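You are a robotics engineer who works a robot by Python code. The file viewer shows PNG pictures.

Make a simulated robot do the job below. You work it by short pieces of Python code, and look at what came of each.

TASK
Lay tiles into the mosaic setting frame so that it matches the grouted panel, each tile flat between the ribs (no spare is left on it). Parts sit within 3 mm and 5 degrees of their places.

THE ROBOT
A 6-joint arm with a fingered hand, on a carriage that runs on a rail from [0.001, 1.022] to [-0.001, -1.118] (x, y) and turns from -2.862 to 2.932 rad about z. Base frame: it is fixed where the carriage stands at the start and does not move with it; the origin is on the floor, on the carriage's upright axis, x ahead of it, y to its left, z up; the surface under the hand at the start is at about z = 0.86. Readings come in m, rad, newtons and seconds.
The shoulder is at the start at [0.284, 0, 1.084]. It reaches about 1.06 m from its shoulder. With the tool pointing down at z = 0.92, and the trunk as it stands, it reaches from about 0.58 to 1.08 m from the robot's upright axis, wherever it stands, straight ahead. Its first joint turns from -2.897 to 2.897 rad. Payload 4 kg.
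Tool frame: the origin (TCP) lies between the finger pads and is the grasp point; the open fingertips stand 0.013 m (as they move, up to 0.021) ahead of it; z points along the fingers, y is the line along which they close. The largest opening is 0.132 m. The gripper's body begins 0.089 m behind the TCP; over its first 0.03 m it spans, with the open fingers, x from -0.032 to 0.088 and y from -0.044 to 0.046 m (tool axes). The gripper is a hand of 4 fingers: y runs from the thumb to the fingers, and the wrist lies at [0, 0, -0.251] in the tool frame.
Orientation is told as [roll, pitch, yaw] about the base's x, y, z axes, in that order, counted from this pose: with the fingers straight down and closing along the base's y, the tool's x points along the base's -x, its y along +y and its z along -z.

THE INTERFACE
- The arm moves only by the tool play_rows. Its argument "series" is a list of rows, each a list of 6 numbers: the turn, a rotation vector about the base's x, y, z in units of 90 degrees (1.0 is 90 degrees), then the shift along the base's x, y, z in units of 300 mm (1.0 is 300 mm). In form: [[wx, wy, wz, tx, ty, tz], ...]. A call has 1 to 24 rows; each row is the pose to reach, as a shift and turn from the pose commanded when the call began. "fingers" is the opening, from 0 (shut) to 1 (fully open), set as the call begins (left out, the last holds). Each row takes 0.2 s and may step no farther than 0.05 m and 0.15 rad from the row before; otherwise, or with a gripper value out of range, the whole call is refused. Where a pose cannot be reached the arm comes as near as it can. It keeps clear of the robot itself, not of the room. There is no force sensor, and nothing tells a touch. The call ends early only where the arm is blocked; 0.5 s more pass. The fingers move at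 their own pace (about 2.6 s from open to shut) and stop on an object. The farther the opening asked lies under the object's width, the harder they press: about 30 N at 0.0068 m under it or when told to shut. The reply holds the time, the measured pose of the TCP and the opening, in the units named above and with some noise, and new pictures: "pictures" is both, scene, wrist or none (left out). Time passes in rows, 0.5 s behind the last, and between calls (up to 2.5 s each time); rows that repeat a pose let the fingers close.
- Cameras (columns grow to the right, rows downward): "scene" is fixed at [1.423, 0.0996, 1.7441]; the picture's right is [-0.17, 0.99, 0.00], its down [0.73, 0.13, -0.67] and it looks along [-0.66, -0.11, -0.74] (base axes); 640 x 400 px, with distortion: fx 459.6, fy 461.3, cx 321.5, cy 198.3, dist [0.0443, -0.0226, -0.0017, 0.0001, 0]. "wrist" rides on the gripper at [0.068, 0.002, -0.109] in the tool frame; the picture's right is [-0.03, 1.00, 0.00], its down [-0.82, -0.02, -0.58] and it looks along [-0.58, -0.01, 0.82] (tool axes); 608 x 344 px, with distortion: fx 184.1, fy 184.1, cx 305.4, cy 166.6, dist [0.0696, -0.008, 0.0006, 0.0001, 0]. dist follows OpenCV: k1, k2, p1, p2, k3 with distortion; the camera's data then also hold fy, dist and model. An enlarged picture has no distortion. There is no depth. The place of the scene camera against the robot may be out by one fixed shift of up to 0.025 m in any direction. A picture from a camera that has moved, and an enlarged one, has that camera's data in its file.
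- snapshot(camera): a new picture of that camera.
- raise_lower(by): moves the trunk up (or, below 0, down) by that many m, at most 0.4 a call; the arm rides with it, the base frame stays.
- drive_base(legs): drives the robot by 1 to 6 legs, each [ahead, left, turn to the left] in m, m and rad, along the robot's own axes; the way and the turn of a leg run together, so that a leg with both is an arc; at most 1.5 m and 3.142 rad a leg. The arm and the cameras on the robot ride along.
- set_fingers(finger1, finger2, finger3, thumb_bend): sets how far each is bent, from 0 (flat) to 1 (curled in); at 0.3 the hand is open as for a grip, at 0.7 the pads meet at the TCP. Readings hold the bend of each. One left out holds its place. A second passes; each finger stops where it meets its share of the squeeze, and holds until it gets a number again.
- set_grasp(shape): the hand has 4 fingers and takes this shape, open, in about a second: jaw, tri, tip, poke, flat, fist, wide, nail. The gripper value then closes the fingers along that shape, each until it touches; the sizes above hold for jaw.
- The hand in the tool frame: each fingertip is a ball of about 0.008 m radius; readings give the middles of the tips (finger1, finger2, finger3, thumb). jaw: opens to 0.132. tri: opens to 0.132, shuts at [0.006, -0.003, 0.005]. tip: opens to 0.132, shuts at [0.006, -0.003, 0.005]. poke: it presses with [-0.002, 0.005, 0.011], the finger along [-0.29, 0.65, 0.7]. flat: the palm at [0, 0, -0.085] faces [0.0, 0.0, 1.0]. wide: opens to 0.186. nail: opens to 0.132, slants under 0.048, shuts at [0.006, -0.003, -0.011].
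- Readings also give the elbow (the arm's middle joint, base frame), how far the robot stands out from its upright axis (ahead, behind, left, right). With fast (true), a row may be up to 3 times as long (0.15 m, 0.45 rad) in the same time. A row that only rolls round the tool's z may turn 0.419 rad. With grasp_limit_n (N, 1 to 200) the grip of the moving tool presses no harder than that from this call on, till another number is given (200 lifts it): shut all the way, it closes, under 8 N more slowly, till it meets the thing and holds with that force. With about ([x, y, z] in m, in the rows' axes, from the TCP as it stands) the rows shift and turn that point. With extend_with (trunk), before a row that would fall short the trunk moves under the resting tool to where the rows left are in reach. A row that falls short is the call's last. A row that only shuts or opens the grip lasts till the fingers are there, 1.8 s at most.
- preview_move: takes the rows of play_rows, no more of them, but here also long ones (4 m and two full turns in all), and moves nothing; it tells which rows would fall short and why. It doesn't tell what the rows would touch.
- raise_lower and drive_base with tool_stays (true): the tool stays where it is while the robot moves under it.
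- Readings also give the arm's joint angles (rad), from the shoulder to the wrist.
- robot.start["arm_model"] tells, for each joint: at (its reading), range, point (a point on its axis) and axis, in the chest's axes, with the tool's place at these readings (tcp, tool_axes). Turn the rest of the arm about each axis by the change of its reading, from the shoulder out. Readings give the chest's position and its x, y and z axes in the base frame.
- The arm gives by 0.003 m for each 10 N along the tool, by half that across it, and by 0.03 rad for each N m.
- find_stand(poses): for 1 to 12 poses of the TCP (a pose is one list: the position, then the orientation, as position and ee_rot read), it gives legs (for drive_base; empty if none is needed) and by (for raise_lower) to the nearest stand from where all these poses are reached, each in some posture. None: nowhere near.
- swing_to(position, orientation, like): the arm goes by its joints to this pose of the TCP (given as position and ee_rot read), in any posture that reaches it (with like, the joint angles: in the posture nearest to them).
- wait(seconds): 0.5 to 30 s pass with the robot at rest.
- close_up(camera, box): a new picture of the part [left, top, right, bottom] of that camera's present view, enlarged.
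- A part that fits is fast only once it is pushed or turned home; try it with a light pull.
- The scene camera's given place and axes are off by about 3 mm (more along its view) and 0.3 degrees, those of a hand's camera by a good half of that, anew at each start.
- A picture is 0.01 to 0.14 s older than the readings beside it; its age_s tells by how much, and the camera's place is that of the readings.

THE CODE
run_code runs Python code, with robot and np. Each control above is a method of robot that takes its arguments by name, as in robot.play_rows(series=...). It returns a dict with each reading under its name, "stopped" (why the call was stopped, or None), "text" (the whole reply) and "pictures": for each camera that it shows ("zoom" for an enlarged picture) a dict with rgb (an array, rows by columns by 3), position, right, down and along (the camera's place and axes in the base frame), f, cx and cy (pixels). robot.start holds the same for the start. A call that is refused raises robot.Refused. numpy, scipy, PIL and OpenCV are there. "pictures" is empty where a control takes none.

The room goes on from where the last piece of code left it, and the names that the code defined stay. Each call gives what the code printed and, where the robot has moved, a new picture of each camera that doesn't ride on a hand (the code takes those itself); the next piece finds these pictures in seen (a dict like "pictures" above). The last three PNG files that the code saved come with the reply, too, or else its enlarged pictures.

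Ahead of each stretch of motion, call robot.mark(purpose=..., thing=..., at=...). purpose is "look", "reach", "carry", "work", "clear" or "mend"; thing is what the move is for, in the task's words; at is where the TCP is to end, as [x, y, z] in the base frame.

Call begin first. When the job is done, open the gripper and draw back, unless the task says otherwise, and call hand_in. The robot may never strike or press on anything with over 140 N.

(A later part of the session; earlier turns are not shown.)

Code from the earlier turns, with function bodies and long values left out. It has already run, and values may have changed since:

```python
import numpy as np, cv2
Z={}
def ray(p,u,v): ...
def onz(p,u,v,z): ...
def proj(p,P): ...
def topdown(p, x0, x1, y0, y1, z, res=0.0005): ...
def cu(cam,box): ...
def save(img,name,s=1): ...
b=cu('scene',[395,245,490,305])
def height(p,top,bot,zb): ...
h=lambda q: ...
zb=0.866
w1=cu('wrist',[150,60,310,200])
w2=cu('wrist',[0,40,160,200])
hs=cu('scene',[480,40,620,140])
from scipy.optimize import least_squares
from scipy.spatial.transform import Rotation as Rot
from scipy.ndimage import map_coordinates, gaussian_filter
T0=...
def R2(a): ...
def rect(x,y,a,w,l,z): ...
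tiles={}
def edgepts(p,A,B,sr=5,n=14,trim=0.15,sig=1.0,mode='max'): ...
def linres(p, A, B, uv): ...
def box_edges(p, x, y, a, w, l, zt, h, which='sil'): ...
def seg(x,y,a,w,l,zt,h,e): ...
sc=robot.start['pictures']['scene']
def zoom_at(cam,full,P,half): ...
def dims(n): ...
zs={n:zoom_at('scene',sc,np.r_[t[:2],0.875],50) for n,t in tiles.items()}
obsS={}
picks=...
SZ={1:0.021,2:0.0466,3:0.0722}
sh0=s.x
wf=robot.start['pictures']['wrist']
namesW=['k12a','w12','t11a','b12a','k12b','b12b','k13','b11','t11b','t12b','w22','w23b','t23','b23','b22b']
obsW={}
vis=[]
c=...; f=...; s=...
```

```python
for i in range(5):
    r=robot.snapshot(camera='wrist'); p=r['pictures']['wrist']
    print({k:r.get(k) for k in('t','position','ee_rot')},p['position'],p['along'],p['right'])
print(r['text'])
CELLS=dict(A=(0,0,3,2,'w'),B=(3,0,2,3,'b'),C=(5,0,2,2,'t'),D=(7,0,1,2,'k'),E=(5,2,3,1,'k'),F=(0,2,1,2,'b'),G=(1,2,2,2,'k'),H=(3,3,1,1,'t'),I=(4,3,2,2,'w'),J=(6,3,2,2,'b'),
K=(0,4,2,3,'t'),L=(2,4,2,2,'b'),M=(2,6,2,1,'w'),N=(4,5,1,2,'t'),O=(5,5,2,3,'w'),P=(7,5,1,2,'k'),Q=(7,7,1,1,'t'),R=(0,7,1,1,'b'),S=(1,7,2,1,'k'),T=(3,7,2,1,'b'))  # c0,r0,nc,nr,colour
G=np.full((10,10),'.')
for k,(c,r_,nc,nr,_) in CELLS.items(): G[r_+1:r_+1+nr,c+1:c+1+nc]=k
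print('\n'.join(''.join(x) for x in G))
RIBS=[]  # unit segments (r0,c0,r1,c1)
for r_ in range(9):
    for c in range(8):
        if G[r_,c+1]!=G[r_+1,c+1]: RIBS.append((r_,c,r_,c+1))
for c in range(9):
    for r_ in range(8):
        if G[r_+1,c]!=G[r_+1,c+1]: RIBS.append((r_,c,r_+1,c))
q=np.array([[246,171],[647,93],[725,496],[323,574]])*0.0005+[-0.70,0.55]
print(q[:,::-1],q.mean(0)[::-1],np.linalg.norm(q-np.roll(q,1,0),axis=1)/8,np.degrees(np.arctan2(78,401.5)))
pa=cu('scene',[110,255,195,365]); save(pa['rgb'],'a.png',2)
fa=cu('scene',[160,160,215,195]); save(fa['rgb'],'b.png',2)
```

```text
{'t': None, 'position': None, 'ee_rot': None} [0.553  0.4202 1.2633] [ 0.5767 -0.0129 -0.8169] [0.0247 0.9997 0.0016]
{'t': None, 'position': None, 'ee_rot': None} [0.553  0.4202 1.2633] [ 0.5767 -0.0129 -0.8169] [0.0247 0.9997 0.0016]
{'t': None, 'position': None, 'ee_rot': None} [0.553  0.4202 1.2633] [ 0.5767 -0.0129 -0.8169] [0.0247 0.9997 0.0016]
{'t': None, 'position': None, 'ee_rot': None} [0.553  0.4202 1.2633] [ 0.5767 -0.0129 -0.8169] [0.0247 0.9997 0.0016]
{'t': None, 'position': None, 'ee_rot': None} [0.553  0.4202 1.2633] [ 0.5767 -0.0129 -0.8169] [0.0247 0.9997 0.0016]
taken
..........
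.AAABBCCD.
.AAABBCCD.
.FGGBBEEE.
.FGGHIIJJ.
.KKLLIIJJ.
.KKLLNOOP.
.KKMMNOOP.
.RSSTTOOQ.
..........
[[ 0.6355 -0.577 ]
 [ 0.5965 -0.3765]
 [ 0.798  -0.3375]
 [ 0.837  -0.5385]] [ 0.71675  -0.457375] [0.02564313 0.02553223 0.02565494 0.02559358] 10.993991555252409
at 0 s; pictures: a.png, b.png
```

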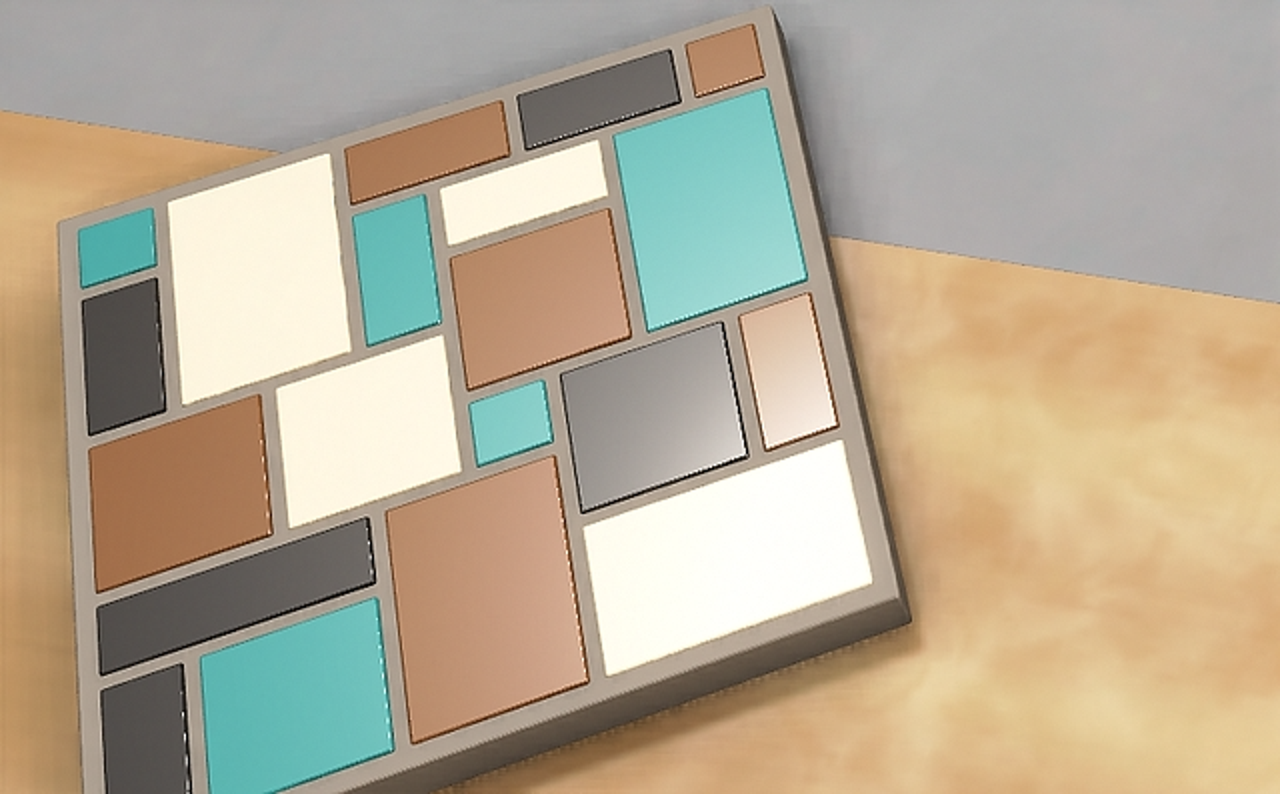

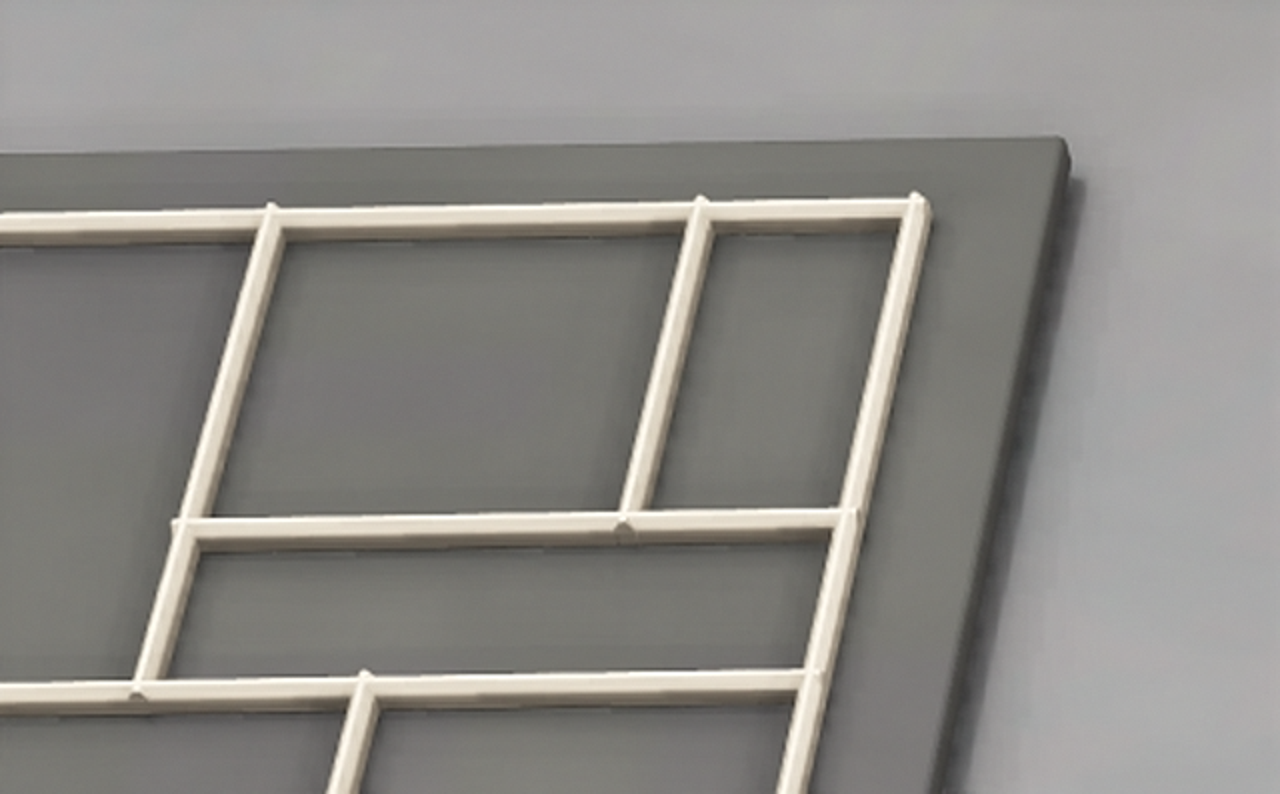

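```python
def fpt(F,r,c,z=0.0,pitch=None):
    # F = x,y,z(floor),yaw
    pitch=pitch or PITCH
    return np.r_[R2(F[3])@np.array([(r-4)*pitch,(c-4)*pitch])+F[:2],F[2]+z]
PITCH=0.0256
def rib_sil(p,F,rb,prof,pitch=None):
    wr,h1,h2=prof
    A=fpt(F,rb[0],rb[1],0,pitch);B=fpt(F,rb[2],rb[3],0,pitch);d=(B-A)/np.linalg.norm(B-A);nn=np.array([-d[1],d[0],0])
    o=np.array(p['position'])-A; on=o@nn
    V=np.array([[-wr/2,0],[-wr/2,h1],[0,h2],[wr/2,h1],[wr/2,0]])
    t=(V[:,0]-on)/(o[2]-V[:,1])
    out=[]
    for i in (np.argmin(t),np.argmax(t)):
        off=nn*V[i,0]+[0,0,V[i,1]]; out.append((A+off,B+off,i))
    return out
F=np.array([0.7168,-0.4574,0.862,np.radians(11)]);prof=np.array([0.003,0.002,0.0035])
zf=[cu('scene',b) for b in([105,160,165,200],[155,160,215,200],[92,195,157,235],[140,195,205,235])]
x=np.r_[F[0],F[1],F[3],PITCH,prof]
for sr in(5,3,2):
    ob=[]
    F=np.array([x[0],x[1],0.862,x[2]])
    for p in zf:
        for rb in RIBS:
            for k,(A,B,i) in enumerate(rib_sil(p,F,rb,x[4:],x[3])):
                u=edgepts(p,A,B,sr=sr,n=4,trim=0.28)
                if len(u): ob.append((p,rb,k,u))
    def f(x):
        F=np.array([x[0],x[1],0.862,x[2]])
        return np.concatenate([linres(p,*rib_sil(p,F,rb,x[4:],x[3])[k][:2],u) for p,rb,k,u in ob]+[(x[4:]-prof)/0.0005])
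    s=least_squares(f,x,loss='soft_l1',f_scale=0.5,x_scale=1e-3);x=s.x;print(x.round(5),np.degrees(x[2]),np.std(s.fun))
FS=np.array([x[0],x[1],0.862,x[2]])
im=zf[3]['rgb'].copy();im=cv2.resize(im,None,fx=2,fy=2,interpolation=cv2.INTER_CUBIC)
for p,rb,k,u in ob:
    if p is zf[3]:
        for q in u: cv2.circle(im,(int(round(q[0]*2+.5)),int(round(q[1]*2+.5))),1,(255,0,0),-1)
save(im,'a.png')
cmd=np.array([0.622,0.417,1.1537,0.0])
def rowof(q,base=None):
    d=np.array(q)-(cmd if base is None else base)
    return [0.0,0.0,float(d[3]/(np.pi/2)),*[float(v/0.3) for v in d[:3]]]
F=FS+np.r_[sh0,0]
way=[[0.67,0.33,0.89,np.radians(-92)],[*fpt(F,7.5,0.5)[:2],0.885,np.radians(-79)],[*fpt(F,7.5,0.5)[:2],0.95,np.radians(-79)],[*fpt(F,5.5,1)[:2],0.95,np.radians(11)],[*fpt(F,3,.5)[:2],0.885,np.radians(11)],[0.656,-0.05,0.89,np.radians(-117)],[0.87,0.32,0.89,np.radians(-2)]]
print(robot.preview_move(series=[rowof(q) for q in way])['text'])
```

```text
[ 0.71626 -0.45826  0.19224  0.0256   0.00284  0.00153  0.00395] 11.014698871239379 0.8723222690639719
[ 7.1542e-01 -4.5897e-01  1.9230e-01  2.5640e-02  3.2100e-03 -5.6000e-04
  2.8800e-03] 11.018054246269179 0.7432385572751661
[ 7.1545e-01 -4.5892e-01  1.9235e-01  2.5630e-02  3.2800e-03 -4.3000e-04
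  2.9400e-03] 11.020737906221989 0.588849383773123
every row is in reach
fingertips at the last pose, as now bent (base frame): [[0.854, 0.395, 0.885], [0.89, 0.393, 0.885], [0.885, 0.245, 0.885], [0.849, 0.247, 0.885]]
at 0 s; pictures: scene, a.png
```

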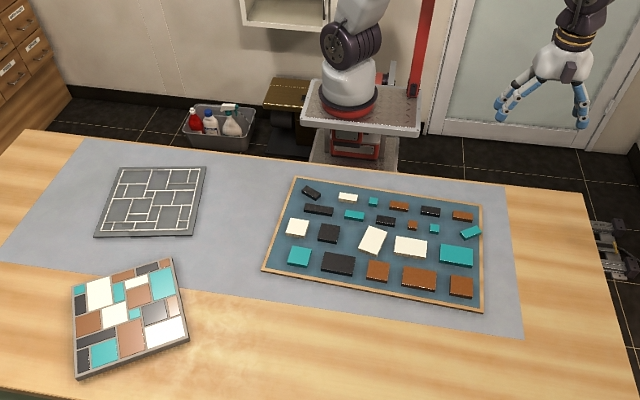

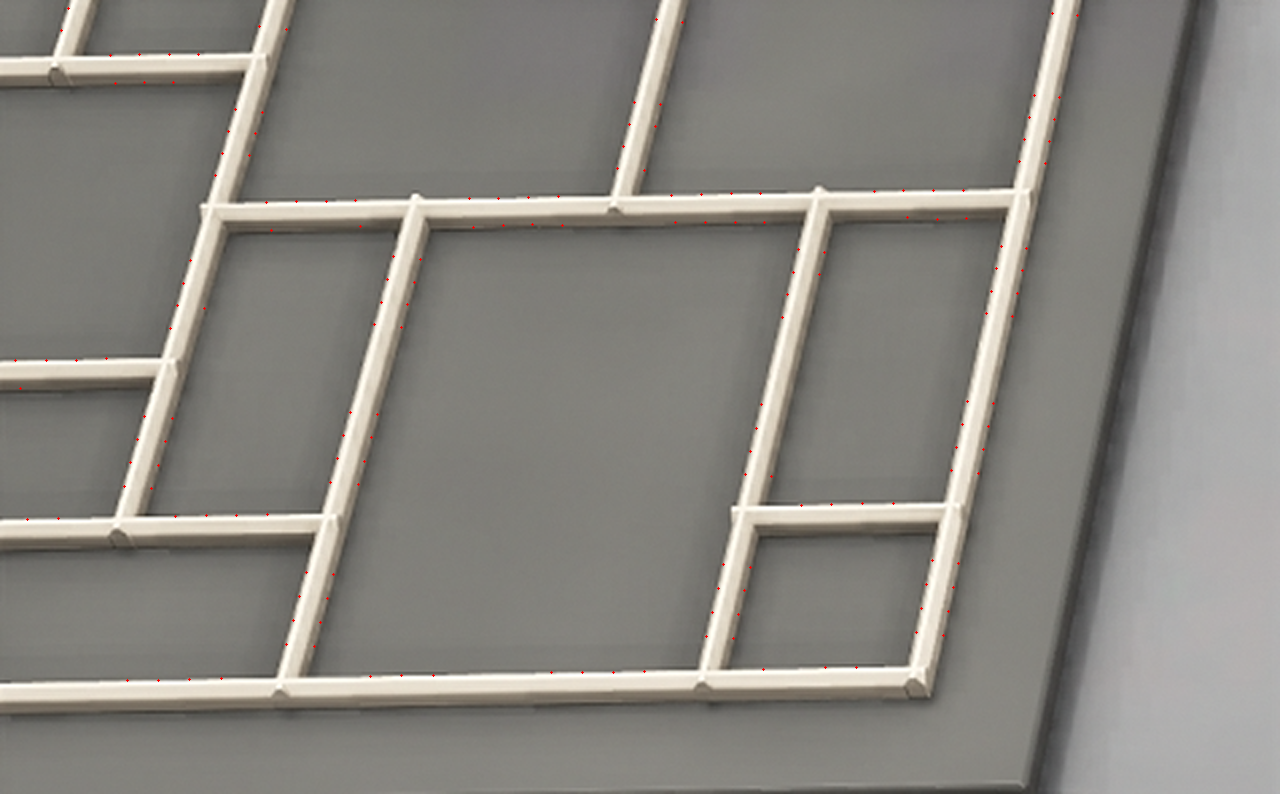

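```python
from scipy.ndimage import gaussian_filter1d
LOG=[]
def plan(way,vmax=0.046,wmax=0.135,acc=0.016,vend=0.004,blend=0.0):
    W=np.array([cmd]+[np.array(w,float) for w in way])
    sc_=np.array([1,1,1,vmax/wmax])
    def nrm(d): return np.maximum(np.linalg.norm(d[...,:3],axis=-1),np.abs(d[...,3])*sc_[3])
    pts=[W[0]]
    for i in range(1,len(W)-1):
        a,b,c=W[i-1],W[i],W[i+1];la,lc=nrm(b-a),nrm(c-b)
        if blend>0 and la>1e-6 and lc>1e-6:
            p0=b+(a-b)*min(blend/la,0.5);p2=b+(c-b)*min(blend/lc,0.5)
            for t in np.linspace(0,1,12): pts.append((1-t)**2*p0+2*t*(1-t)*b+t*t*p2)
        else: pts.append(b)
    pts.append(W[-1]);pts=np.array(pts);S=np.r_[0,np.cumsum(nrm(np.diff(pts,axis=0)))];L=S[-1]
    for n in range(1,60):
        k=np.arange(n);v=np.minimum(vmax,np.minimum(acc*(k+0.7),vend+acc*(n-1-k)))
        if v.sum()>=L:break
    s=np.cumsum(v)/v.sum()*L
    return np.stack([np.interp(s,S,pts[:,j]) for j in range(4)],1)
def play(Q,fingers=None,lim=None,pics=None):
    global cmd,last
    Q=np.array(Q)
    while len(Q):
        q,Q=Q[:24],Q[24:]
        kw=dict(series=[rowof(x) for x in q])
        if fingers is not None: kw['fingers']=float(fingers)
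        if lim is not None: kw['grasp_limit_n']=lim
        if pics and not len(Q): kw['pictures']=pics
        r=robot.play_rows(**kw); cmd=q[-1].copy(); last=r
        LOG.append((cmd.copy(),{k:v for k,v in r.items() if k not in('pictures','text')}))
        if r['stopped']: print('STOPPED',r['stopped'],r['text']); raise RuntimeError('stopped')
    return r
def rep(r):
    print('t',r['t'],'err mm',((np.array(r['position'])-cmd[:3])*1000).round(1),'rot',np.round(np.array(r['ee_rot'])-[0,0,cmd[3]],4),'open',r['opening'],'tips',np.round(np.array(r['fingertips'])*1000,1).tolist())
t=tiles['b12b']+np.r_[sh0[:2],0]
tgt=[t[0],t[1],0.94,t[2]-np.pi/2]
robot.mark(purpose='reach',thing='brown 1x2 tile',at=[float(t[0]),float(t[1]),0.885])
Q=plan([tgt]);print(len(Q))
r=play(Q,fingers=0.033/0.132,pics='wrist');rep(r);print(r['text'])
wf1=r['pictures']['wrist'];save(wf1['rgb'],'a.png',2)
z1=cu('wrist',[220,60,390,200]);save(z1['rgb'],'b.png',2)
z2=zoom_at('scene',sc,np.r_[t[:2]-sh0[:2],0.92],50);save(z2['rgb'],'c.png',2)
```

```text
15
t 3.3 err mm [-0.5 -0.6 -0.3] rot [-0.001   0.     -0.0014] open 0.0332 tips [[18.2, 22.6, 5.4], [-18.1, 23.7, 4.8], [-18.0, -24.2, 4.2], [17.6, -23.9, 5.5]]
t: 3.3
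position: [0.6695, 0.3293, 0.9397]
ee_rot: [-0.001, 0.0, -1.61]
opening: 0.0332
shape: jaw
bend: [0.6, 0.6, 0.6, 0.6]
fingertips: [[0.0182, 0.0226, 0.0054], [-0.0181, 0.0237, 0.0048], [-0.018, -0.0242, 0.0042], [0.0176, -0.0239, 0.0055]]
joint angles: [-0.707, 0.468, 0.0, 1.944, 0.002, 0.73, 0.745]
elbow: [0.4539, 0.1475, 1.4423]
joints allow a turn about the tool's z of: [2.269, -3.665]
trunk travel left (down, up): [-0.4, 0.228]
robot x, y, heading: [0.0015, 0.0036, 0.002]
stands out: [0.733, 0.3, 1.252, 1.348]
chest position: [0.2837, -0.0018, 1.0847]
chest axes: [[1.0, 0.0, 0.0], [0.0, 1.0, 0.0], [0.0, 0.0, 1.0]]
at 3 s; pictures: scene, a.png, b.png, c.png
```

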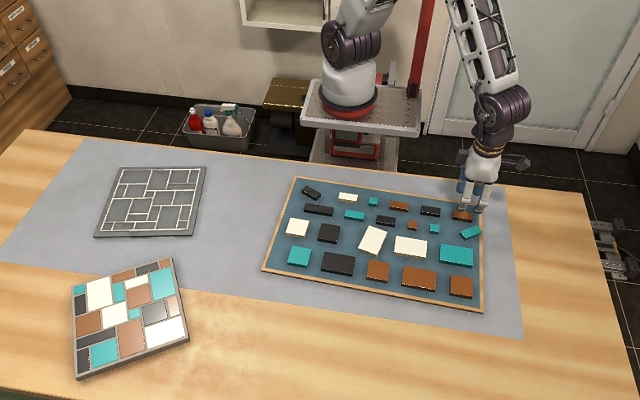

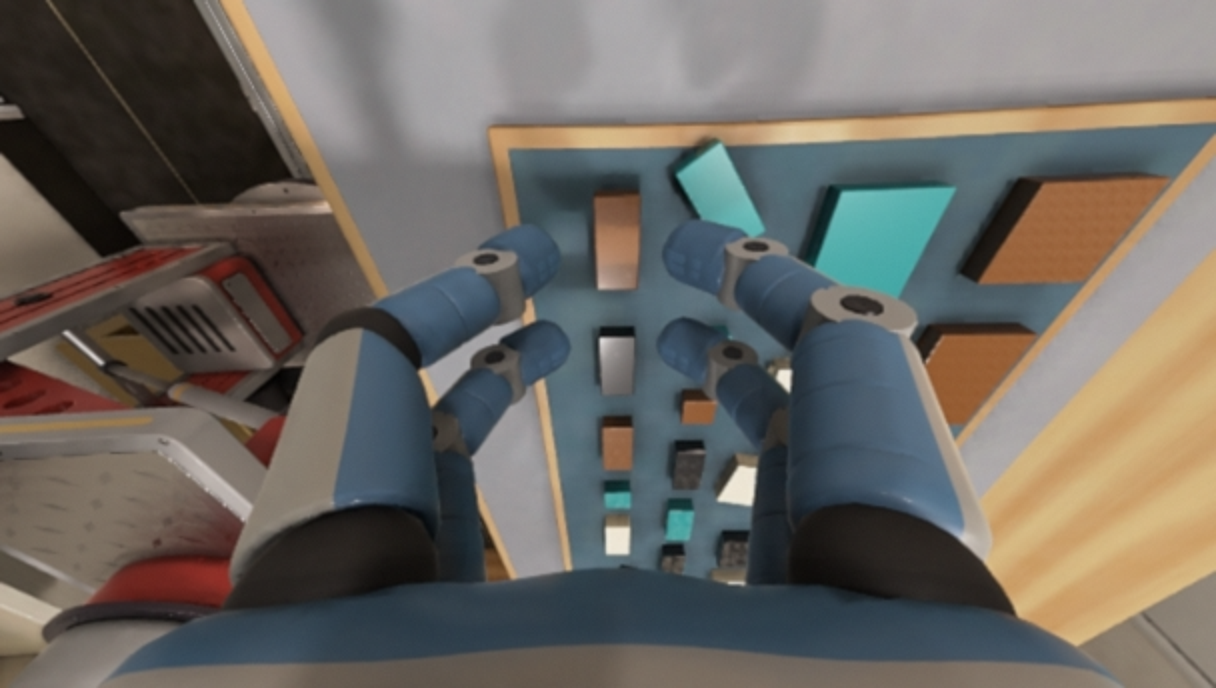

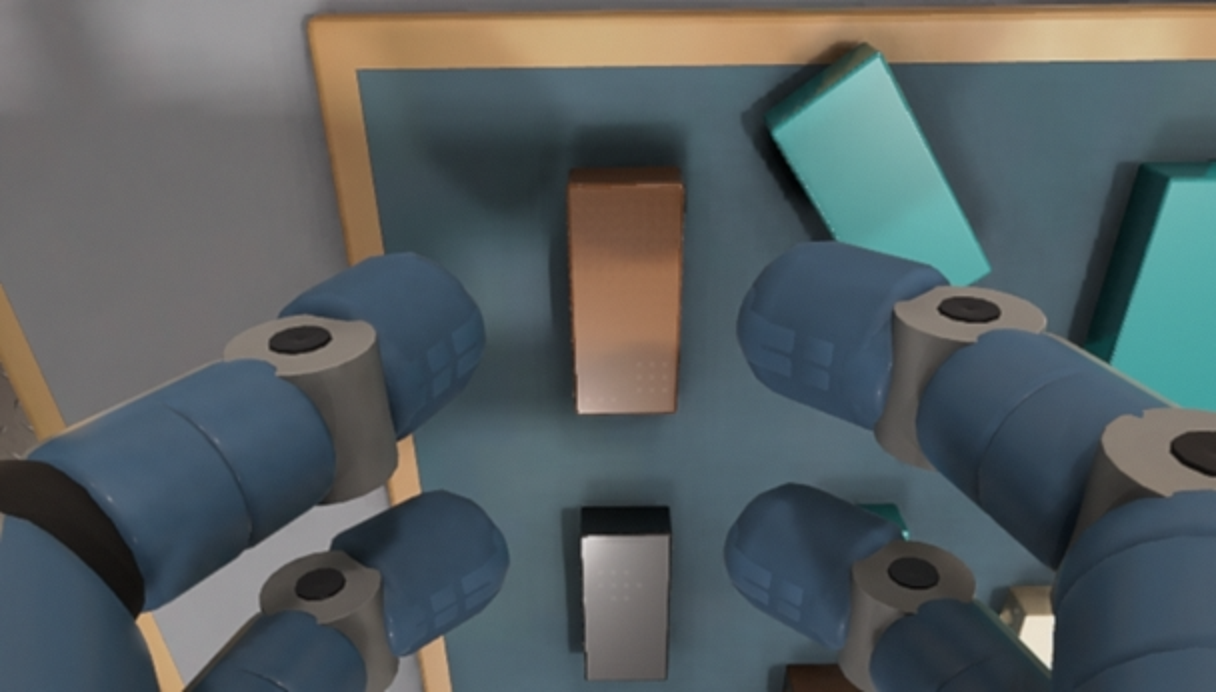

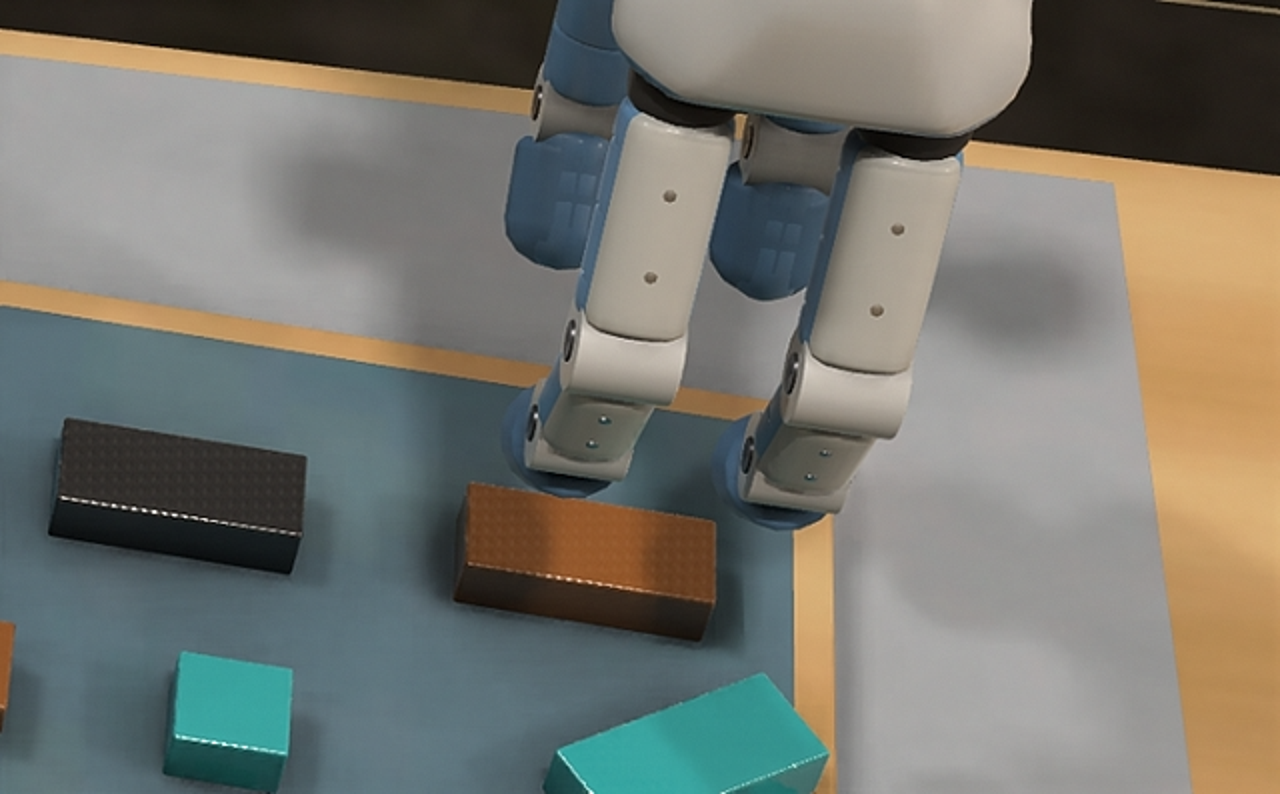

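```python
def toolR(rpy):
    return Rot.from_euler('xyz',rpy).as_matrix()@np.diag([-1.,1,-1])
def camR(p): return np.c_[p['right'],p['down'],p['along']]
for rr,p in((robot.start,wf),(last,wf1)):
    Rt=toolR(rr['ee_rot']);print(Rt.T@(p['position']-np.array(rr['position'])),'\n',(Rt.T@camR(p)).round(4))
q=h([(571,184),(684,184),(676,413),(578,413)])
def f(x): return (proj(z1,rect(*tiles['b12b'],*dims('b12b'),0.878)[[1,2,3,0]]+x)-q).ravel()
s=least_squares(f,sh0);print(s.x,np.std(s.fun));sh1=s.x
def fit_tile(p,n,t,zt,which='top',srs=(8,4,3),free_z=False,skip=(),sig=1.2,ng=14):
    w,l=dims(n);x=np.r_[t,zt]
    for sr in srs:
        E=[e for e in box_edges(p,*x[:3],w,l,x[3],0.012,which) if e[0] not in skip]
        ob=[(e,edgepts(p,*seg(*x[:3],w,l,x[3],0.012,e),sr=sr,sig=sig,n=ng)) for e in E]
        ob=[(e,u) for e,u in ob if len(u)>3]
        f=lambda x:np.concatenate([linres(p,*seg(*x[:3],w,l,x[3],0.012,e),u) for e,u in ob]+[[(x[3]-zt)*(10 if free_z else 1e6)]])
        s=least_squares(f,x,loss='soft_l1',f_scale=0.5,x_scale=[1e-3,1e-3,.02,1e-3]);x=s.x
    return x,ob,np.median(np.abs(s.fun))
def draw(p,ob,s=1):
    im=p['rgb'].copy()
    if s!=1: im=cv2.resize(im,None,fx=s,fy=s,interpolation=cv2.INTER_CUBIC)
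    for o in ob:
        for q in o[-1]: cv2.circle(im,(int(round((q[0]+.5)*s-.5)),int(round((q[1]+.5)*s-.5))),1,(255,0,0),-1)
    return im
obsW1={};vis=[]
for n,hw in(('b12b',60),('k12b',50),('b12a',50),('b22b',80),('t11a',50),('w12',50)):
    t=tiles[n]+np.r_[sh1[:2],0];zt=0.878+sh1[2]
    p=zoom_at('wrist',wf1,np.r_[t[:2],zt],hw)
    x,ob,e=fit_tile(p,n,t,zt,'all');print(n,((x[:3]-t)*[1000,1000,57]).round(2),e)
    obsW1[n]=(p,ob);vis.append(draw(p,ob))
save(np.vstack([np.hstack(vis[i*2:i*2+2]) for i in range(3)]),'a.png')
```

```text
[ 0.06981163  0.00221203 -0.10913489] 
 [[-0.0237 -0.816  -0.5775]
 [ 0.9997 -0.0214 -0.0107]
 [-0.0036 -0.5776  0.8163]]
[ 6.87608748e-02  9.51691528e-05 -1.10000150e-01] 
 [[-0.0267 -0.816  -0.5773]
 [ 0.9996 -0.0209 -0.0169]
 [ 0.0017 -0.5776  0.8163]]
[ 0.01837952  0.00955948 -0.00060751] 1.0742714608624087
b12b [-0.14  0.02 -0.61] 0.22942336259384521
k12b [-0.83 -0.62 -1.04] 0.5165544854540116
b12a [-1.81 -1.22 -0.11] 0.5017024246437403
b22b [ 0.   -0.97 -0.41] 0.426695699116229
t11a [-2.2  -1.67  0.  ] 0.3002511583694274
w12 [-38.27  -2.73  -0.75] 0.01984138381862113
at 3 s; pictures: a.png
```

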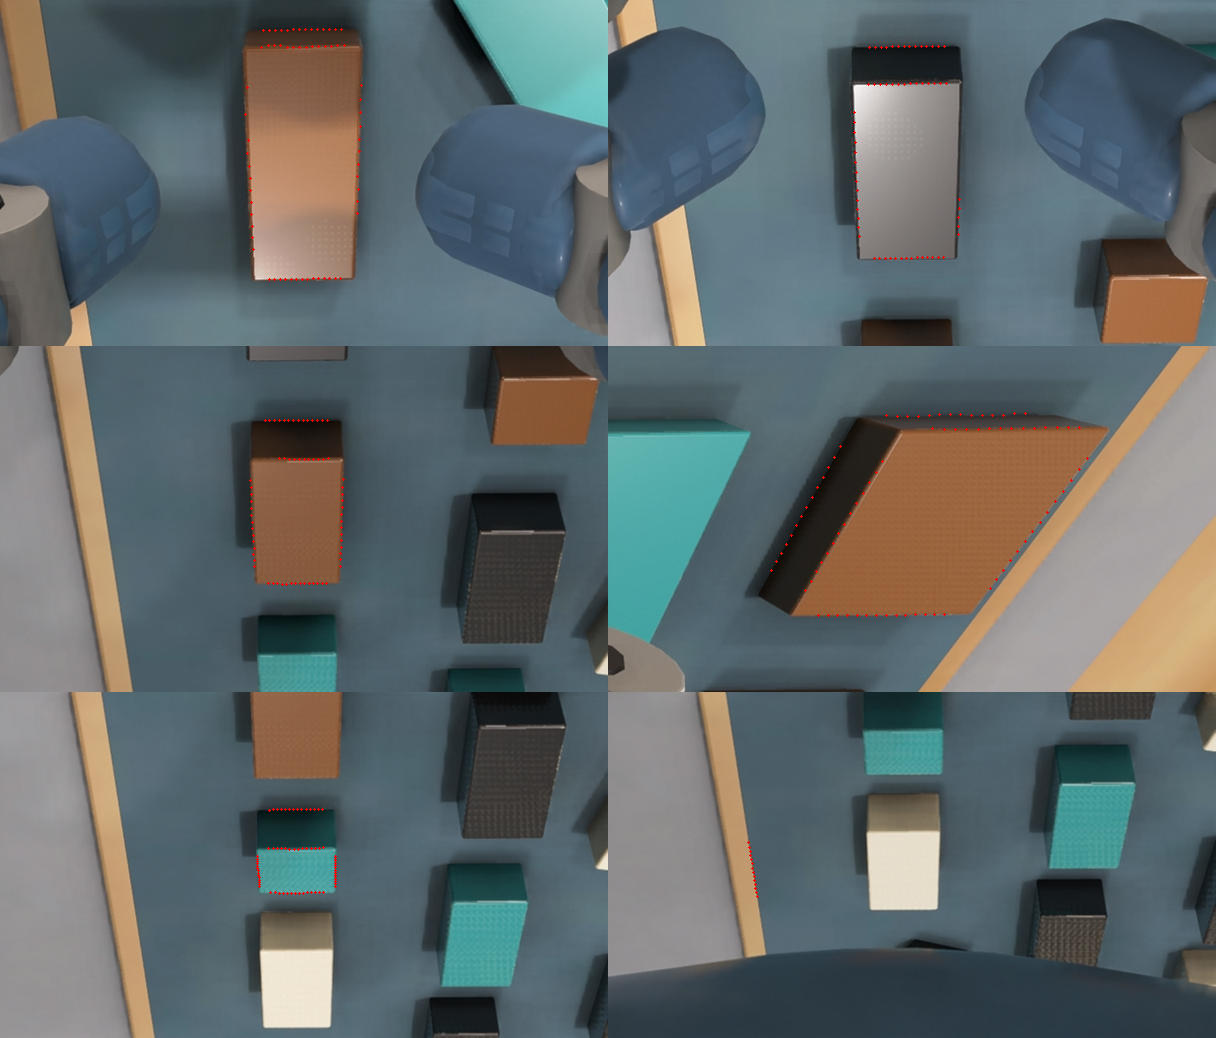

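```python
obsW1.pop('w12')
cmd0=np.array([0.622,0.417,1.1537,0.0]);cmd1=cmd.copy()
for c_,p in((cmd0,wf),(cmd1,wf1)):
    Rt=toolR([0,0,c_[3]]);print((Rt.T@(p['position']-c_[:3])).round(4),'\n',(Rt.T@camR(p)).round(4))
def adj(p,rv,dt):
    q={k:v for k,v in p.items()};Rm=Rot.from_rotvec(rv).as_matrix()
    for k in('right','down','along'):q[k]=Rm@p[k]
    q['position']=p['position']+dt;return q
names=list(tiles)
def unpack(x):
    return dict(sr=x[0:3],st=x[3:6],mr=x[6:9],mt=x[9:12],v=x[12:24].reshape(2,6),zt=x[24],pitch=x[25],gap=x[26],h=x[27],T=x[28:].reshape(-1,3))
def res(x):
    U=unpack(x);r=[]
    def dm(n): return int(n[1])*U['pitch']-U['gap'],int(n[2])*U['pitch']-U['gap']
    for i,n in enumerate(names):
        p=adj(zs[n],U['sr'],U['st'])
        for e,u in obsS[n]: r.append(linres(p,*seg(*U['T'][i],*dm(n),U['zt'],U['h'],e),u[::3])/0.7)
        for k,(O,c_) in enumerate(((obsW,cmd0),(obsW1,cmd1))):
            if n in O:
                Rt=toolR([0,0,c_[3]]);p=adj(O[n][0],Rt@U['mr']+U['v'][k,:3],Rt@U['mt']+U['v'][k,3:])
                for e,u in O[n][1]: r.append(linres(p,*seg(*U['T'][i],*dm(n),U['zt'],U['h'],e),u[::3])/0.9)
    r=np.concatenate(r); r=np.sign(r)*np.sqrt(2*(np.sqrt(1+r*r)-1))
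    return np.concatenate([r,U['sr']/0.004,U['st']/0.013,U['mr']/0.002,U['mt']/0.0012,U['v'][:,:3].ravel()/0.002,U['v'][:,3:].ravel()/0.0007])
x0=np.r_[0,0,0,sh1,np.zeros(18),0.877,0.0256,0.0046,0.012,np.array([tiles[n]+np.r_[sh1[:2],0] for n in names]).ravel()]
s=least_squares(res,x0,x_scale=1e-3);U=unpack(s.x);sd=unpack(np.sqrt(np.diag(np.linalg.inv(s.jac.T@s.jac))))
for k in U:
    if k!='T':print(k,np.round(U[k]*1000,2),'+-',np.round(sd[k]*1000,2))
TL={n:U['T'][i].copy() for i,n in enumerate(names)};print(TL['b12b'],sd['T'][5],np.degrees(TL['b12b'][2]),cmd)
```

```text
[ 0.069   0.0032 -0.1096] 
 [[-0.0247 -0.8166 -0.5767]
 [ 0.9997 -0.0211 -0.0129]
 [-0.0016 -0.5768  0.8169]]
[ 0.0682 -0.0002 -0.1097] 
 [[-0.0281 -0.816  -0.5773]
 [ 0.9996 -0.0215 -0.0185]
 [ 0.0027 -0.5776  0.8163]]
sr [-2.65 -6.28 -4.42] +- [0.69 0.93 2.09]
st [ -5.7   15.   -10.01] +- [3.74 2.25 2.96]
mr [ 0.49  0.37 -0.85] +- [1.22 1.22 1.79]
mt [-0.38 -0.56 -0.09] +- [0.65 0.67 1.2 ]
v [[-0.8  -0.42 -0.39  0.14 -0.06  0.29]
 [ 0.78 -0.33  1.24 -0.13  0.02 -0.26]] +- [[1.25 1.3  1.37 0.66 0.66 0.67]
 [1.32 1.36 1.37 0.66 0.66 0.67]]
zt 881.76 +- 1.79
pitch 25.03 +- 0.11
gap 4.44 +- 0.06
h 11.31 +- 0.07
[ 0.6700229   0.3299632  -0.04360396] [0.00073605 0.00070125 0.00457154] -2.498322908597172 [ 0.66997877  0.32987808  0.94       -1.6085928 ]
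at 3 s; pictures: none, as the robot has not moved
```

```python
zt_=cu('wrist',[250,100,360,200]);save(zt_['rgb'],'a.png',2)
# camera in the tool frame
def toolcam(p,c_,pos=None,Rm=None):
    Rt=toolR([0,0,c_[3]]);q={k:v for k,v in p.items()}
    q['position']=Rt.T@(p['position']-c_[:3]) if pos is None else pos
    Rm=Rt.T@camR(p) if Rm is None else Rm
    q['right'],q['down'],q['along']=Rm.T;return q
for nm,pp,c_ in(('v0',wf,cmd0),('v1',wf1,cmd1)):
    tc=toolcam(pp,c_);q=toolcam(z1,cmd1,tc['position'],camR(tc))
    print(nm,onz(q,*h([[484,328],[737,325],[508,560],[725,553]]).T,0.005).round(4))
im=cv2.resize(zt_['rgb'],None,fx=2,fy=2,interpolation=cv2.INTER_CUBIC)
q=toolcam(zt_,cmd1)
for sx in(-1,1):
    for sy in(-1,1):
        c=np.array([.018*sx,.0245*sy,.005]);uv=proj(q,c);rad=0.008*q['f']/((c-q['position'])@q['along'])
        cv2.circle(im,(int(uv[0]*2+.5),int(uv[1]*2+.5)),int(rad*2),(255,255,0),1)
save(im,'a.png')
```

```text
v0 [[ 0.0203 -0.0145  0.005 ]
 [ 0.0198  0.0189  0.005 ]
 [-0.0183 -0.0147  0.005 ]
 [-0.0178  0.0191  0.005 ]]
v1 [[ 0.0193 -0.0186  0.005 ]
 [ 0.0188  0.0149  0.005 ]
 [-0.0193 -0.0189  0.005 ]
 [-0.0188  0.0149  0.005 ]]
at 3 s; pictures: a.png
```

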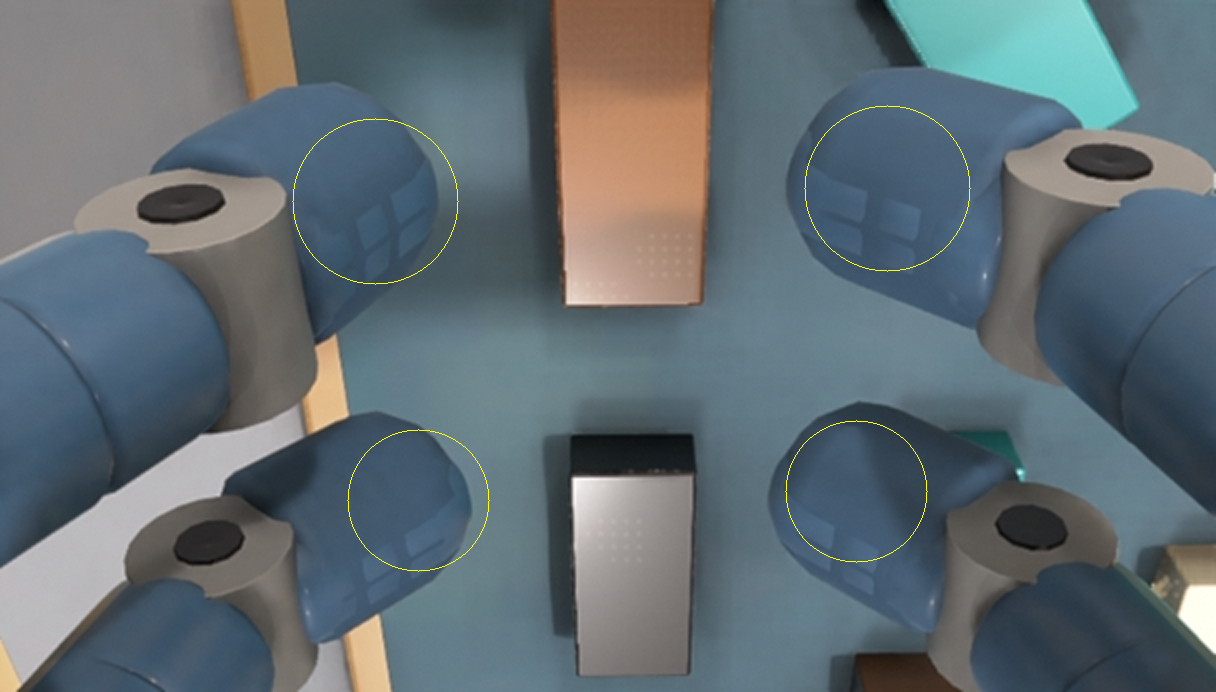

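```python
a_,b_=toolcam(wf,cmd0),toolcam(wf1,cmd1)
Mt=(a_['position']+b_['position'])/2; MR=Rot.from_matrix([camR(a_),camR(b_)]).mean().as_matrix()
def wcam(p,c_,Mt_=None,MR_=None):
    Mt_=Mt if Mt_ is None else Mt_;MR_=MR if MR_ is None else MR_
    Rt=toolR([0,0,c_[3]]);q={k:v for k,v in p.items()}
    q['position']=c_[:3]+Rt@Mt_;q['right'],q['down'],q['along']=(Rt@MR_).T;return q
VIEWS=[(cmd0,obsW),(cmd1,obsW1)]
fing=h([[484,328],[737,325],[508,560],[725,553]])
def BA(VIEWS,T0_,verbose=True):
    nv=len(VIEWS)
    def unpack(x):
        return dict(sr=x[0:3],st=x[3:6],mr=x[6:9],mt=x[9:12],zt=x[12],pitch=x[13],gap=x[14],h=x[15],v=x[16:16+6*nv].reshape(nv,6),T=x[16+6*nv:].reshape(-1,3))
    def res(x):
        U=unpack(x);r=[];Mt_=Mt+U['mt'];MR_=Rot.from_rotvec(U['mr']).as_matrix()@MR
        def dm(n): return int(n[1])*U['pitch']-U['gap'],int(n[2])*U['pitch']-U['gap']
        for i,n in enumerate(names):
            p=adj(zs[n],U['sr'],U['st'])
            for e,u in obsS[n]: r.append(linres(p,*seg(*U['T'][i],*dm(n),U['zt'],U['h'],e),u[::3])/0.7)
            for k,(c_,O) in enumerate(VIEWS):
                if n in O:
                    p=adj(wcam(O[n][0],c_,Mt_,MR_),U['v'][k,:3],U['v'][k,3:])
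                    for e,u in O[n][1]: r.append(linres(p,*seg(*U['T'][i],*dm(n),U['zt'],U['h'],e),u[::3])/0.9)
        r=np.concatenate(r); r=np.sign(r)*np.sqrt(2*(np.sqrt(1+r*r)-1))
        fy=onz(toolcam(z1,cmd1,Mt_,MR_),*fing.T,0.005)[:,1]
        return np.concatenate([r,[(fy[0]+fy[1])/0.0004,(fy[2]+fy[3])/0.0004],U['sr']/0.004,U['st']/0.013,U['mr']/0.003,U['mt']/0.0015,U['v'][:,:3].ravel()/0.002,U['v'][:,3:].ravel()/0.0005])
    x0=np.r_[0,0,0,sh1,np.zeros(6),0.88,0.0252,0.0045,0.0115,np.zeros(6*nv),np.array([T0_[n] for n in names]).ravel()]
    s=least_squares(res,x0,x_scale=1e-3);U=unpack(s.x);sd=unpack(np.sqrt(np.diag(np.linalg.inv(s.jac.T@s.jac))))
    for k in U:
        if k!='T' and verbose:print(k,np.round(U[k]*1000,2),'+-',np.round(sd[k]*1000,2))
    return U
U=BA(VIEWS,TL);TL={n:U['T'][i].copy() for i,n in enumerate(names)};print(TL['b12b'],np.degrees(TL['b12b'][2]),cmd)
```

```text
sr [-2.41 -6.22 -3.49] +- [0.69 0.94 2.43]
st [ -3.44  14.32 -10.02] +- [2.66 2.32 2.54]
mr [ 0.31  0.21 -2.06] +- [1.35 1.38 2.28]
mt [-1.88 -0.24 -0.12] +- [0.54 0.25 1.49]
zt 881.97 +- 1.77
pitch 25.03 +- 0.08
gap 4.44 +- 0.06
h 11.31 +- 0.06
v [[ 1.   -0.13  1.2   0.18  0.    0.19]
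 [ 0.28  1.4  -0.48 -0.18 -0.02 -0.17]] +- [[1.35 1.39 1.37 0.46 0.45 0.48]
 [1.4  1.39 1.37 0.46 0.45 0.48]]
[ 0.67212593  0.32874648 -0.04219808] -2.4177716579012056 [ 0.66997877  0.32987808  0.94       -1.6085928 ]
at 3 s; pictures: none, as the robot has not moved
```

```python
def commit(U):
    global Mt,MR,TL,ZT,PITCH,GAP,TH,SZ,SC
    Mt=Mt+U['mt'];MR=Rot.from_rotvec(U['mr']).as_matrix()@MR;TL={n:U['T'][i].copy() for i,n in enumerate(names)}
    ZT,PITCH,GAP,TH=U['zt'],U['pitch'],U['gap'],U['h'];SZ={k:k*PITCH-GAP for k in(1,2,3)};SC=(U['sr'].copy(),U['st'].copy())
Mt_prior,MR_prior=Mt.copy(),MR.copy()
commit(U)
def szoom(P,half=45): return adj(zoom_at('scene',adj(sc,*SC),P,half),*SC)
def wzoom(P,half): return wcam(zoom_at('wrist',wcam(wf,cmd),P,half),cmd)
t=TL['b12b'];g=np.array([t[0],t[1],ZT+0.006,t[2]-np.pi/2])
r=play(plan([g+[0,0,0.025,0],g],acc=0.008,vend=0.003,blend=0.01),pics='wrist');rep(r)
wf2=r['pictures']['wrist'];cmd2=cmd.copy();tc=toolcam(wf2,cmd);print(tc['position'],camR(tc).round(4))
p=wzoom(np.r_[t[:2],ZT],90);x,ob,e=fit_tile(p,'b12b',t,ZT,'all',free_z=True);print(((x-np.r_[t,ZT])*[1000,1000,57,1000]).round(2),e)
save(draw(p,ob,2),'a.png');ps=szoom(np.r_[t[:2],ZT],35);save(ps['rgb'],'b.png',2)
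```

```text
t 4.8 err mm [-1.3  0.2  0.7] rot [-0.001  0.     0.005] open 0.0332 tips [[18.2, 22.6, 5.4], [-18.1, 23.7, 4.8], [-18.0, -24.2, 4.2], [17.6, -23.9, 5.5]]
[ 0.06910064 -0.00034128 -0.1099331 ] [[-0.0214 -0.8164 -0.5772]
 [ 0.9998 -0.0162 -0.0142]
 [ 0.0022 -0.5773  0.8165]]
[-0.01 -1.64  0.09 -1.45] 0.7278721924121292
at 5 s; pictures: scene, a.png, b.png
```

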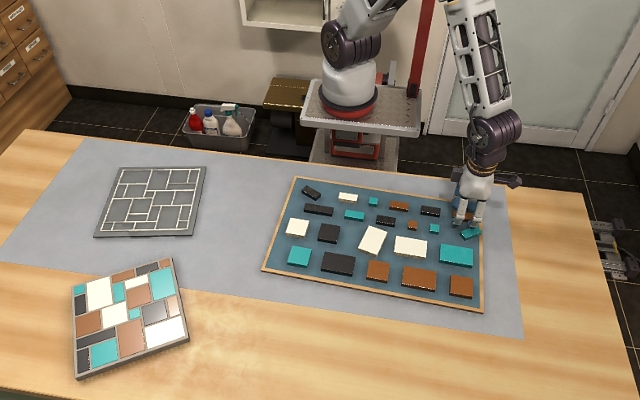

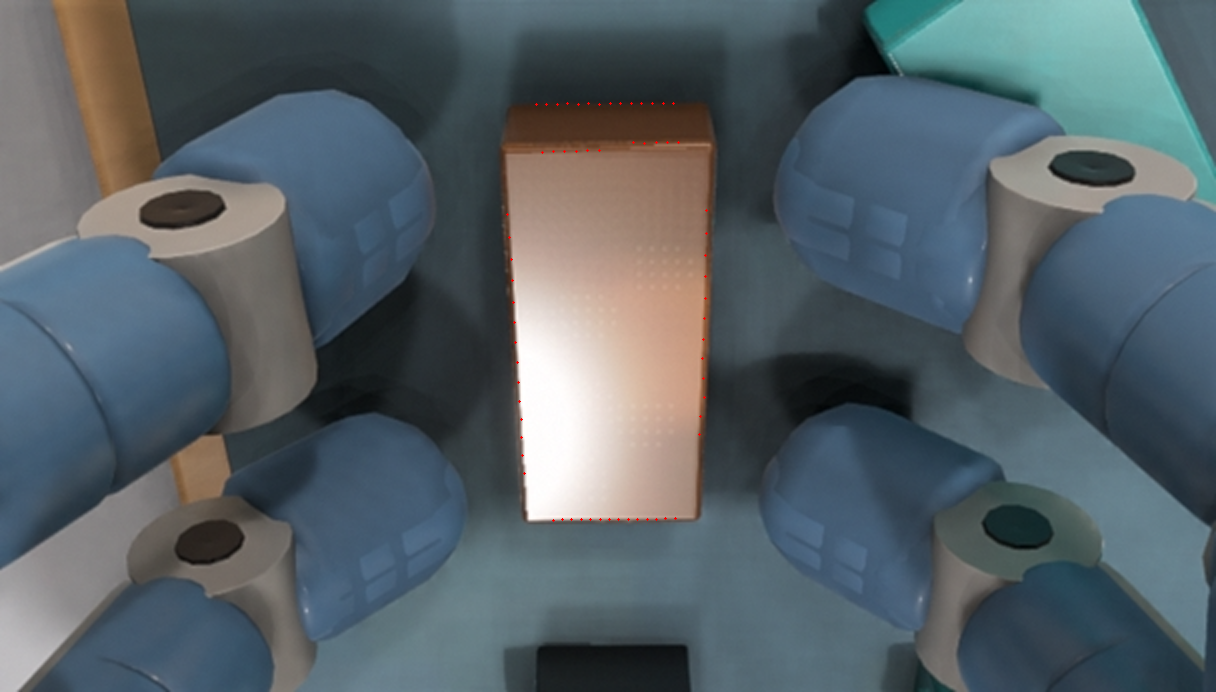

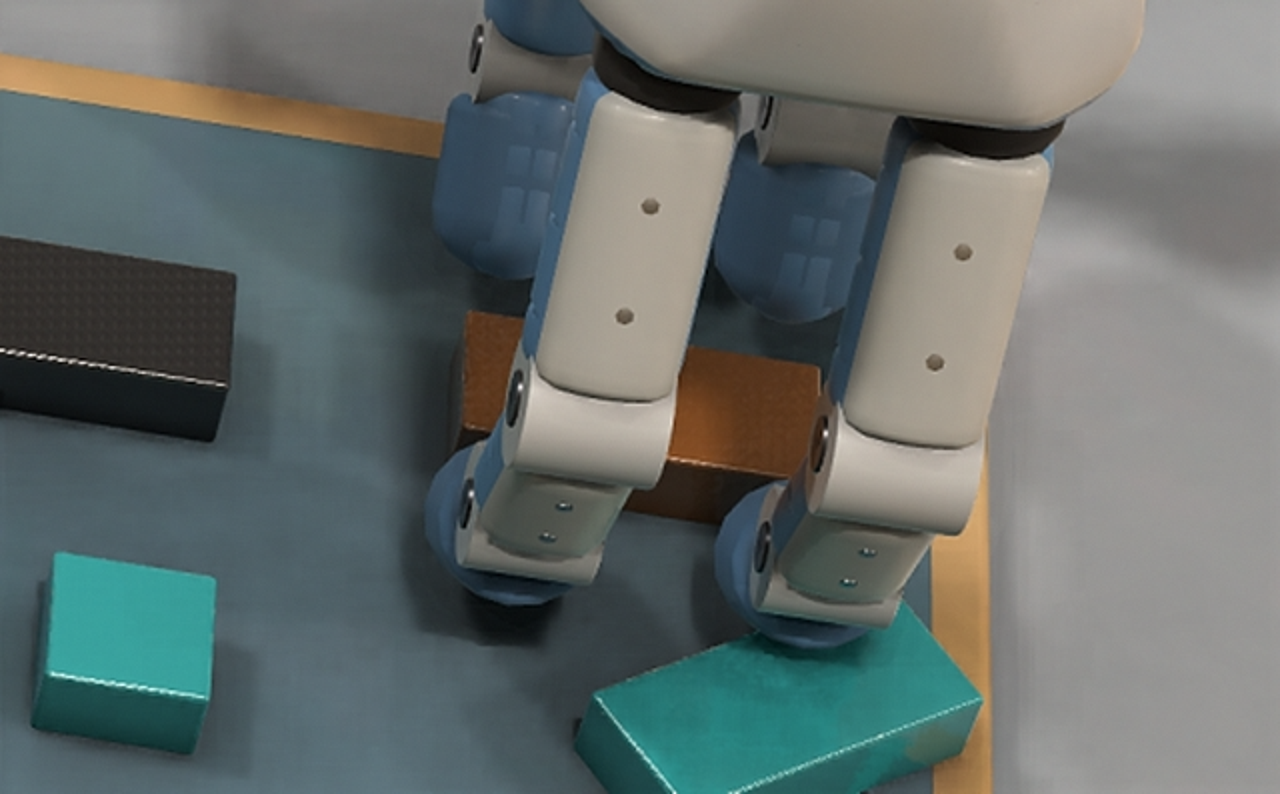

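```python
p=szoom(np.r_[TL['t12b'][:2],ZT]);x,ob,e=fit_tile(p,'t12b',TL['t12b'],ZT,'all',srs=(4,2.5));print('t12b',((x[:3]-TL['t12b'])*[1000,1000,57]).round(2),e)
save(wf2['rgb'],'a.png',2)
obsW2={};vis=[]
for n,hw in(('b12b',90),('k12b',60),('b12a',50),('b22b',110),('t11a',50),('b11',50)):
    t=TL[n];p=wzoom(np.r_[t[:2],ZT],hw)
    x,ob,e=fit_tile(p,n,t,ZT,'all');print(n,((x[:3]-t)*[1000,1000,57]).round(2),e)
    obsW2[n]=(p,ob);vis.append(draw(p,ob))
save(np.vstack([np.hstack(vis[i*2:i*2+2]) for i in range(3)]),'b.png')
```

```text
t12b [-0.02  0.1  -0.28] 0.5446153412777807
b12b [-0.09 -0.86  1.13] 0.9275690624074959
k12b [-0.7  -1.29  0.45] 0.44718766905188995
b12a [-0.75 -1.48 -0.31] 0.6371077926021786
b22b [ 0.85 -2.02 -0.36] 0.7870073541789633
t11a [-227.1     5.2     0.81] 0.0004967941613642779
b11 [-0.39 -1.54 -0.37] 0.3994740271783124
at 5 s; pictures: a.png, b.png
```

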